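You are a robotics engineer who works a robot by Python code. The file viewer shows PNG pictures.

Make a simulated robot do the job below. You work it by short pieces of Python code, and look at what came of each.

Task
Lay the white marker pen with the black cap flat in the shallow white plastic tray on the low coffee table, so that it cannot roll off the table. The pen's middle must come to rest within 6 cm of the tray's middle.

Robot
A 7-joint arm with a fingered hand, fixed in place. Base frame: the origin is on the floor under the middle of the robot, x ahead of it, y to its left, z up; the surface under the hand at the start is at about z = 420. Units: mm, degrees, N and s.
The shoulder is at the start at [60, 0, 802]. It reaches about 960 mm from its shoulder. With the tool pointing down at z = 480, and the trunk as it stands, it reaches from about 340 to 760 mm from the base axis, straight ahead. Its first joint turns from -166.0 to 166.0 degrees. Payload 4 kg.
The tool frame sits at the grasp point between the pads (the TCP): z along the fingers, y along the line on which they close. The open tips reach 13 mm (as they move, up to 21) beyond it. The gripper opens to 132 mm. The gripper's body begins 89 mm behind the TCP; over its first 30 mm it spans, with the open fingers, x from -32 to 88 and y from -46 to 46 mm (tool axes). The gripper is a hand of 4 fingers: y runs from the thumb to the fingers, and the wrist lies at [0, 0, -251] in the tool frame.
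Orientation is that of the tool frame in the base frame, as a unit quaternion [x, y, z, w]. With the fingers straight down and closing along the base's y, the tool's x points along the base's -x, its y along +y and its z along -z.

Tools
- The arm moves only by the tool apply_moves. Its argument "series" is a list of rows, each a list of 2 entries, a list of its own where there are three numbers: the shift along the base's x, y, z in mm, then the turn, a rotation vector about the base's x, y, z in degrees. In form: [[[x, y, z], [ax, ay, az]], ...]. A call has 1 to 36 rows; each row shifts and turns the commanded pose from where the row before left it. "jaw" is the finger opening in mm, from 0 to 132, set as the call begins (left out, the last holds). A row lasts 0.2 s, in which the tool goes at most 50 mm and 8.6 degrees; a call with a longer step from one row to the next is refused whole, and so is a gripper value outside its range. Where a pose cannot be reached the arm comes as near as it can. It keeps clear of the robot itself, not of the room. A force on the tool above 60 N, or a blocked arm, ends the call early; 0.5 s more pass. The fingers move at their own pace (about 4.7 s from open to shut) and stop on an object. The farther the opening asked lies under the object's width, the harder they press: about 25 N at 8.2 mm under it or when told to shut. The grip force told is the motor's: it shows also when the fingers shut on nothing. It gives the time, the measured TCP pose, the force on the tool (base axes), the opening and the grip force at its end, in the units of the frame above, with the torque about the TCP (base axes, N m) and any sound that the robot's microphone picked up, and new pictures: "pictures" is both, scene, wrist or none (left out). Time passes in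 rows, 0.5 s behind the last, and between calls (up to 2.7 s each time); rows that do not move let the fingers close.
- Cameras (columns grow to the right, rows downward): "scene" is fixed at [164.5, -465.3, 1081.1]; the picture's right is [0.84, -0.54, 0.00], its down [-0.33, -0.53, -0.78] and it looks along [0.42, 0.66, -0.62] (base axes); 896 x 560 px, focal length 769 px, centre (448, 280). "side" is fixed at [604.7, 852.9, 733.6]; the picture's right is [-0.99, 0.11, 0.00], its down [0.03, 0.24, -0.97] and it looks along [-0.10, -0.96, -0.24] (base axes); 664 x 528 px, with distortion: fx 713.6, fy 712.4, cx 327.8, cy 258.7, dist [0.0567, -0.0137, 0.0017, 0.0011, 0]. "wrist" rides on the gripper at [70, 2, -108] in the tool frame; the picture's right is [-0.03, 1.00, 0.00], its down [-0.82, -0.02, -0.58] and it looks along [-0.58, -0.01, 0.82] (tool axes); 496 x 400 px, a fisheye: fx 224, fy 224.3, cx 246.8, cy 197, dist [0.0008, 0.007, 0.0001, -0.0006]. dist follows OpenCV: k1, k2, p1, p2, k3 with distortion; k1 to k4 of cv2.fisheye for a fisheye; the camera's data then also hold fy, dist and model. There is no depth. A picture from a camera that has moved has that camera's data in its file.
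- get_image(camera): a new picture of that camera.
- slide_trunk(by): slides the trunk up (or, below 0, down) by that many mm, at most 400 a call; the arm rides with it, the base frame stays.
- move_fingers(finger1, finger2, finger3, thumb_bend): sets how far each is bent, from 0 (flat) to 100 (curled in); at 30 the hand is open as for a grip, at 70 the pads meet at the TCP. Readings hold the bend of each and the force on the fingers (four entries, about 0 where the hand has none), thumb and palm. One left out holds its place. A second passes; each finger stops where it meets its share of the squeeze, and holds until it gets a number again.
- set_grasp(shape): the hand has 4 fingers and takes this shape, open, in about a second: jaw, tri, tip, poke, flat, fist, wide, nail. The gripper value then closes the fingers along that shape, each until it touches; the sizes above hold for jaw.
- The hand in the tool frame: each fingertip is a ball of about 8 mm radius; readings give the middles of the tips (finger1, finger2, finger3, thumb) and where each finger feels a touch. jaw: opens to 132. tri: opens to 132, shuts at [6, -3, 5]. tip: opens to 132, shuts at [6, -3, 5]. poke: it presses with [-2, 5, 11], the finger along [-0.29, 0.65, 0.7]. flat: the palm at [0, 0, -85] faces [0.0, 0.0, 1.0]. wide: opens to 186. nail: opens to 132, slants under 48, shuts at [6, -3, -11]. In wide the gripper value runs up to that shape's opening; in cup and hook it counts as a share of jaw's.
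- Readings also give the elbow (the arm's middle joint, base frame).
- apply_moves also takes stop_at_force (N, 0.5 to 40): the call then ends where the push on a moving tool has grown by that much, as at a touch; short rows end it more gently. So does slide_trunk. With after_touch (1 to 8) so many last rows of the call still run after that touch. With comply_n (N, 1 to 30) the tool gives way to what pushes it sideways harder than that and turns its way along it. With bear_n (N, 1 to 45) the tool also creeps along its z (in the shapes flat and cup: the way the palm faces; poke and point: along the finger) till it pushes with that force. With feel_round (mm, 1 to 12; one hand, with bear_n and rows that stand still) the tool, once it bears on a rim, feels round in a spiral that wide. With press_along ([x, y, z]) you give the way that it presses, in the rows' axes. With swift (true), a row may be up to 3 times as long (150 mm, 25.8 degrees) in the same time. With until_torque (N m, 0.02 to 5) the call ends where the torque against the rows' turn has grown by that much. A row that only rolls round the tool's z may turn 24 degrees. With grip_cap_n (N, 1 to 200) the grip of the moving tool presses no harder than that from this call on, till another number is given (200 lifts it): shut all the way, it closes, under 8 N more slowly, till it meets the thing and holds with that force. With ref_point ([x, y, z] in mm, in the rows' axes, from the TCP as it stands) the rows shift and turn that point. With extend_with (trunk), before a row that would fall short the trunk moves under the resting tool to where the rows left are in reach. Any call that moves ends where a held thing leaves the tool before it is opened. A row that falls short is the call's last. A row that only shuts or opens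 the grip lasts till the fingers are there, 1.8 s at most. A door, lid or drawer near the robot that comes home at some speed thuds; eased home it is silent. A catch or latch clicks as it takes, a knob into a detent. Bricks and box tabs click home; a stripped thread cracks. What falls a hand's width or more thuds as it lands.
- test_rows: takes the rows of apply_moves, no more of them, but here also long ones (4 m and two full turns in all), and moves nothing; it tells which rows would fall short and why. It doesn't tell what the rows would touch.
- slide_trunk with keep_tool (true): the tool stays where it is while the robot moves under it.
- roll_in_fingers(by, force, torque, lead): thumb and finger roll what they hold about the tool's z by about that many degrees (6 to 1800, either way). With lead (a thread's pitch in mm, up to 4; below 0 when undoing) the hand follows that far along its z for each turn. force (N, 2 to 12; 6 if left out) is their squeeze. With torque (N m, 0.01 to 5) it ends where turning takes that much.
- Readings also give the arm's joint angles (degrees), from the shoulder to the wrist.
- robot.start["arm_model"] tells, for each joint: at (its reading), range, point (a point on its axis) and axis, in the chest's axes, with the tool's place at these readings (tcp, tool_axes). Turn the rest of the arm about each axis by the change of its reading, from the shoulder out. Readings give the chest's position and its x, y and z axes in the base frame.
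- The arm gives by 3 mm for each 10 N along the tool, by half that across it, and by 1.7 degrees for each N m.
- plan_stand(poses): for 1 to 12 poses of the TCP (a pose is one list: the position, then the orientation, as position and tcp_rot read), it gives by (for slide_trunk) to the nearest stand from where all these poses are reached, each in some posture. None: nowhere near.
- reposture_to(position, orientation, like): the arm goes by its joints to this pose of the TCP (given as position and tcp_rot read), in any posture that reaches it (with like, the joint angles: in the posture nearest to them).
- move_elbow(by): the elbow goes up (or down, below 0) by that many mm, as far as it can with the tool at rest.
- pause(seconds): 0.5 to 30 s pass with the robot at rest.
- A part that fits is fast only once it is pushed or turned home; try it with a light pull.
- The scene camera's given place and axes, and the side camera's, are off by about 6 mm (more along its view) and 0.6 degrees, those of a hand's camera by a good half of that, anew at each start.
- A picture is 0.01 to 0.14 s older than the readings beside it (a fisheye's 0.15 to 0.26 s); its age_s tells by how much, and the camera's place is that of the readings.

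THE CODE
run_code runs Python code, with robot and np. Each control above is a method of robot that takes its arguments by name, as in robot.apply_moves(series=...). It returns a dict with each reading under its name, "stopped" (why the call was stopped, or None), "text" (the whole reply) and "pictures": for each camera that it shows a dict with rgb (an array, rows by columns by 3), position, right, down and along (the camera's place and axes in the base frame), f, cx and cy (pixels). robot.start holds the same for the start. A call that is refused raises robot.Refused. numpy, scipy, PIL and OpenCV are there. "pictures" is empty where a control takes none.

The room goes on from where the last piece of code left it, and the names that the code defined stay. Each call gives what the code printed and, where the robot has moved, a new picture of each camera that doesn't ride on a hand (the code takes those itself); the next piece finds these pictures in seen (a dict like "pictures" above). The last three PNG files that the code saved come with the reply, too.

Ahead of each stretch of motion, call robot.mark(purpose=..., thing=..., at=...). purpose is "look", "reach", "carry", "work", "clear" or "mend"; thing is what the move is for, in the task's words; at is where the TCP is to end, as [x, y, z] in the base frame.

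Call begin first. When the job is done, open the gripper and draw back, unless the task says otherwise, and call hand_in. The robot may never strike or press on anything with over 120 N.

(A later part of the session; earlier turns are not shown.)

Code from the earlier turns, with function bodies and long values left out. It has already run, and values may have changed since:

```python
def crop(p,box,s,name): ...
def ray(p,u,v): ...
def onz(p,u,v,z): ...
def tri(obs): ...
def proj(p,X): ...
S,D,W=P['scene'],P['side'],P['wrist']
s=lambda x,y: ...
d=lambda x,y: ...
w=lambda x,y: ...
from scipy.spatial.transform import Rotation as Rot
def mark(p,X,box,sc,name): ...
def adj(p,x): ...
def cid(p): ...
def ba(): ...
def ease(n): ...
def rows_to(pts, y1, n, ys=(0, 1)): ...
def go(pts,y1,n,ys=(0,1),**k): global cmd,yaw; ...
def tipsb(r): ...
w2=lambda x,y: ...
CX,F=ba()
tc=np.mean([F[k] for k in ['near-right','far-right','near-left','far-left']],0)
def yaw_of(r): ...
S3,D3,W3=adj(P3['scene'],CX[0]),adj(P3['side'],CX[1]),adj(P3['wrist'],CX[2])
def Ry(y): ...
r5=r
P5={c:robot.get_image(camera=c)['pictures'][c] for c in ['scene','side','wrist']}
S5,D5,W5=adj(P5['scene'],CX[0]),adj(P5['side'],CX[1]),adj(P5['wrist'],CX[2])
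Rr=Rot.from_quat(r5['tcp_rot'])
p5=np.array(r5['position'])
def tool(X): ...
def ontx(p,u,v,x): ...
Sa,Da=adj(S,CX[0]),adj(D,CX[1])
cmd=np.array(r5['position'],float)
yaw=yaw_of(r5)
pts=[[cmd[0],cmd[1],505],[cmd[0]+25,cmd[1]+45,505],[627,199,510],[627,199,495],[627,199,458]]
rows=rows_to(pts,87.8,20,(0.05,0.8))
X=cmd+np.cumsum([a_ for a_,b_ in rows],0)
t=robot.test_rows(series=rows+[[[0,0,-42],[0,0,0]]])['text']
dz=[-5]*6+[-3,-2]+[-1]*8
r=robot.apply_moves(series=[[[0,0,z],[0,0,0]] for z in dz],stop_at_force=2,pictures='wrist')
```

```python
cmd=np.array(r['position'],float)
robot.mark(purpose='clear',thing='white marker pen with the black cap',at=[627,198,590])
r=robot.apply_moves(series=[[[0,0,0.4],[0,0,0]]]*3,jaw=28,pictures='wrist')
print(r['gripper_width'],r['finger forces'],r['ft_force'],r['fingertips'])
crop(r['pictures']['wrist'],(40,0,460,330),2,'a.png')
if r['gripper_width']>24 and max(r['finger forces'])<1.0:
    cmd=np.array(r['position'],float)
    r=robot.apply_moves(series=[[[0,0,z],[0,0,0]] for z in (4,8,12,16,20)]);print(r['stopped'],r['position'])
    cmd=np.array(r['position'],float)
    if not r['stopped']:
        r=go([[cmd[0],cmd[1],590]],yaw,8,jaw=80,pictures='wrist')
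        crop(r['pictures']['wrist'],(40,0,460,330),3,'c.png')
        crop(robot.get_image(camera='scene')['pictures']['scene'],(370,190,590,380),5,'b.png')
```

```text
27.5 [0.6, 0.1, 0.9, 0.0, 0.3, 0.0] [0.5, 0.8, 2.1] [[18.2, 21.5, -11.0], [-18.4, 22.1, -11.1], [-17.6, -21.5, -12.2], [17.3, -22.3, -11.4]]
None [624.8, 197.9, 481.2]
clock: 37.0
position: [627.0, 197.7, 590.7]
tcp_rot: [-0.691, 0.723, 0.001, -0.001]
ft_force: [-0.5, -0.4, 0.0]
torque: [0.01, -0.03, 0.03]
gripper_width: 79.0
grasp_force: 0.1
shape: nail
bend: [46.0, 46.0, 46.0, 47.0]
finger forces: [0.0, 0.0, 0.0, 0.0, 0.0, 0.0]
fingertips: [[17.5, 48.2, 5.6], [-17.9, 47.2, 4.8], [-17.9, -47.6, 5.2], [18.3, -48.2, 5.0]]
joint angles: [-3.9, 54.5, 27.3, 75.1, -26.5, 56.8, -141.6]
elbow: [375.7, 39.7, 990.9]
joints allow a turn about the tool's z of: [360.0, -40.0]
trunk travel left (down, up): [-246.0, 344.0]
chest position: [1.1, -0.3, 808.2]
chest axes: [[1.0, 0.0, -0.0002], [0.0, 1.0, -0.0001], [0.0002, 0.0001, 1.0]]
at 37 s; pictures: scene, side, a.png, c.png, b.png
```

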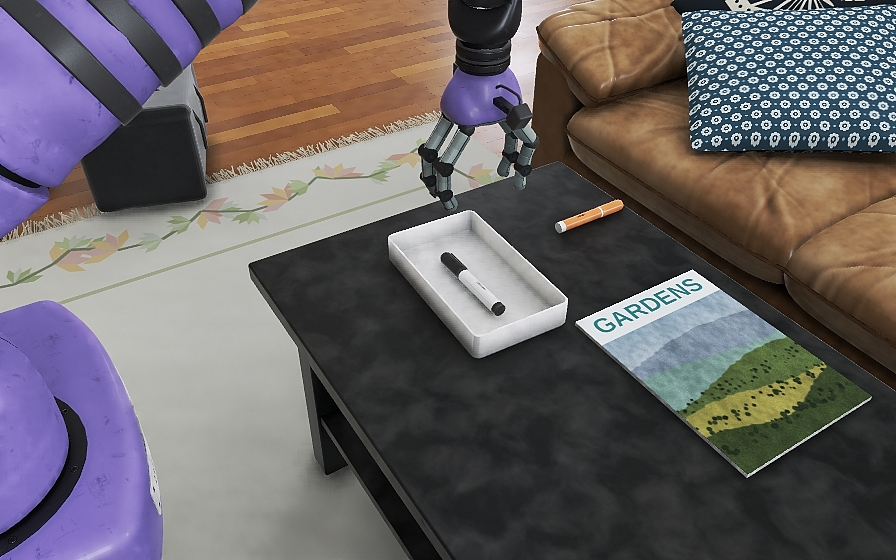

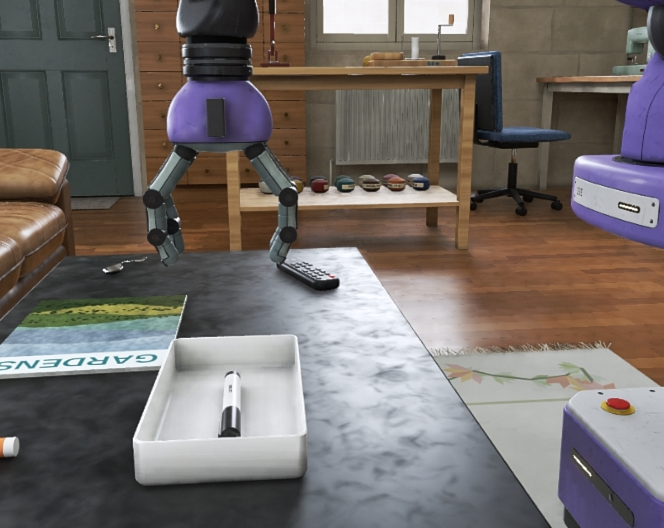

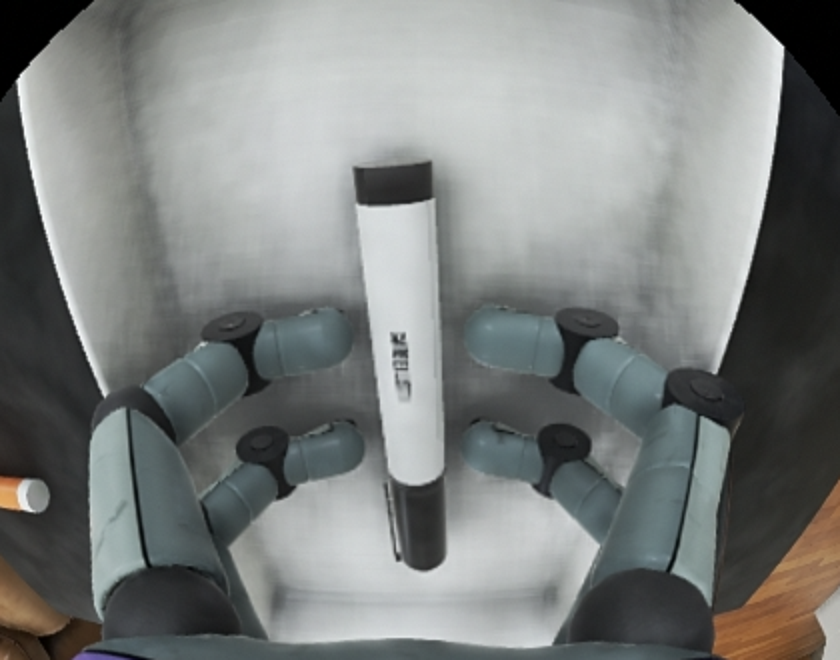

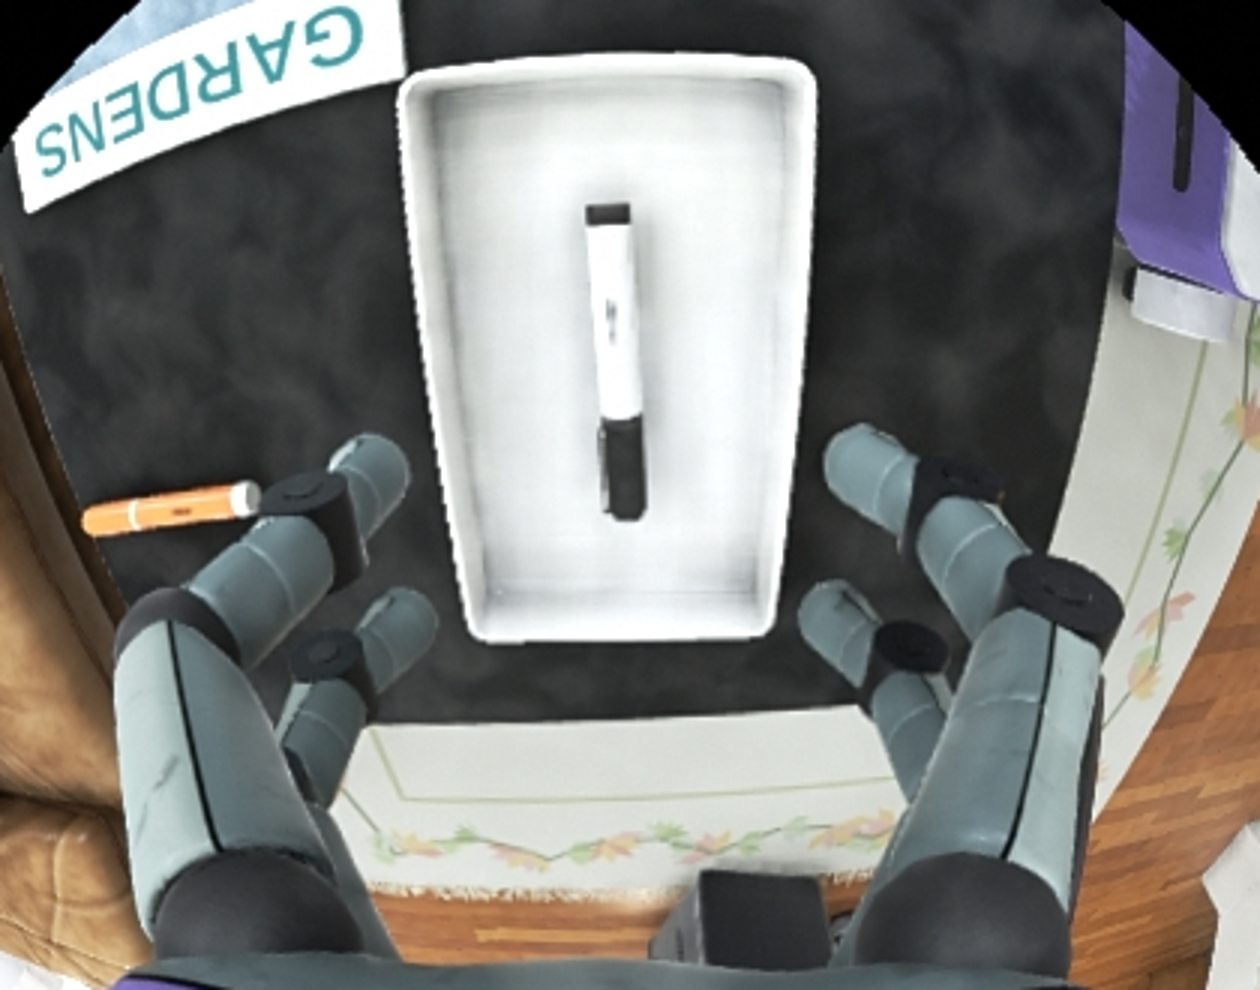

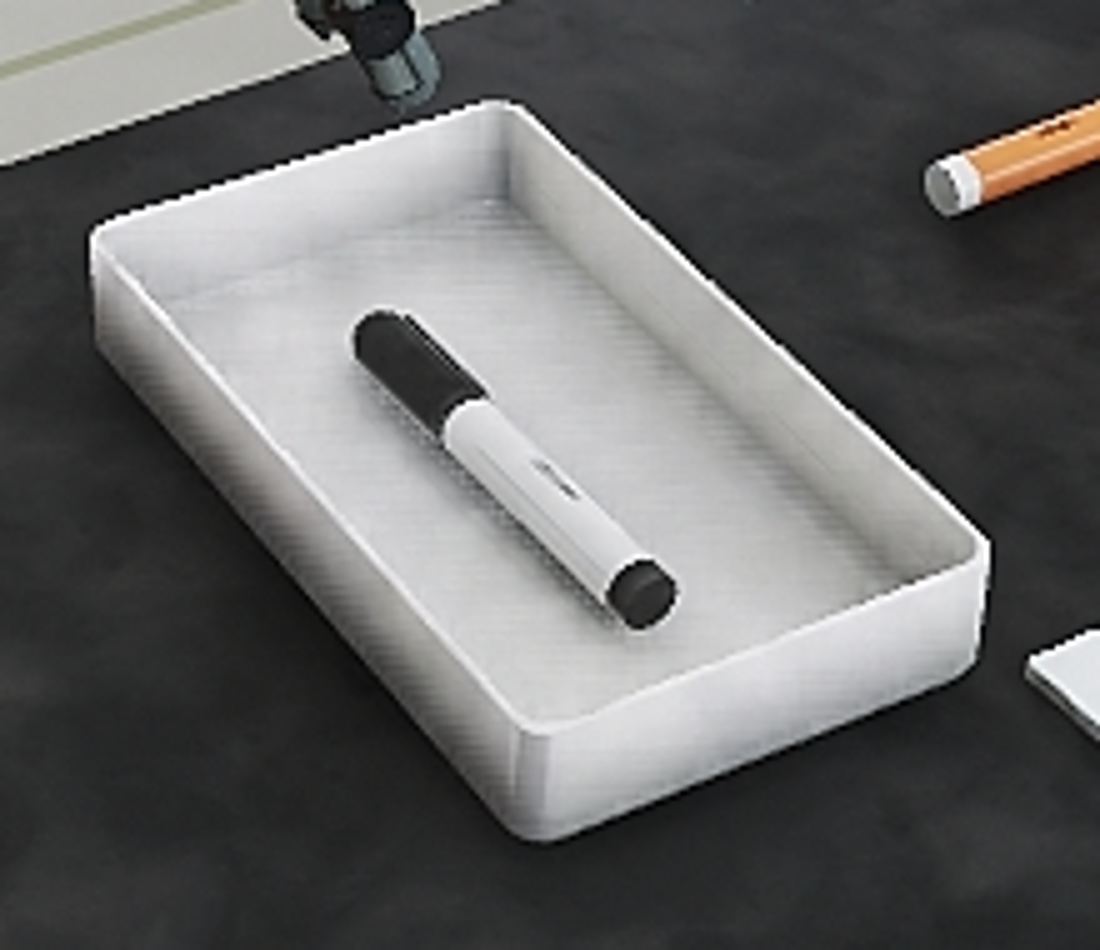

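```python
W7=adj(r['pictures']['wrist'],CX[2])
t_=tri([(Sa,)+s(643,594)[1:],(W7,40+608/3,207/3)])[0];c_=tri([(Sa,)+s(378,335)[1:],(W7,40+626/3,514/3)])[0]
print(t_,c_,np.linalg.norm(((t_+c_)/2-tc)[:2]))
```

```text
[624.4 139.8 435.1] [626.3 273.9 432. ] 4.295775710114044
at 37 s; pictures: none, as the robot has not moved
```

Request:
hand_in()

```text
Handed in.
```

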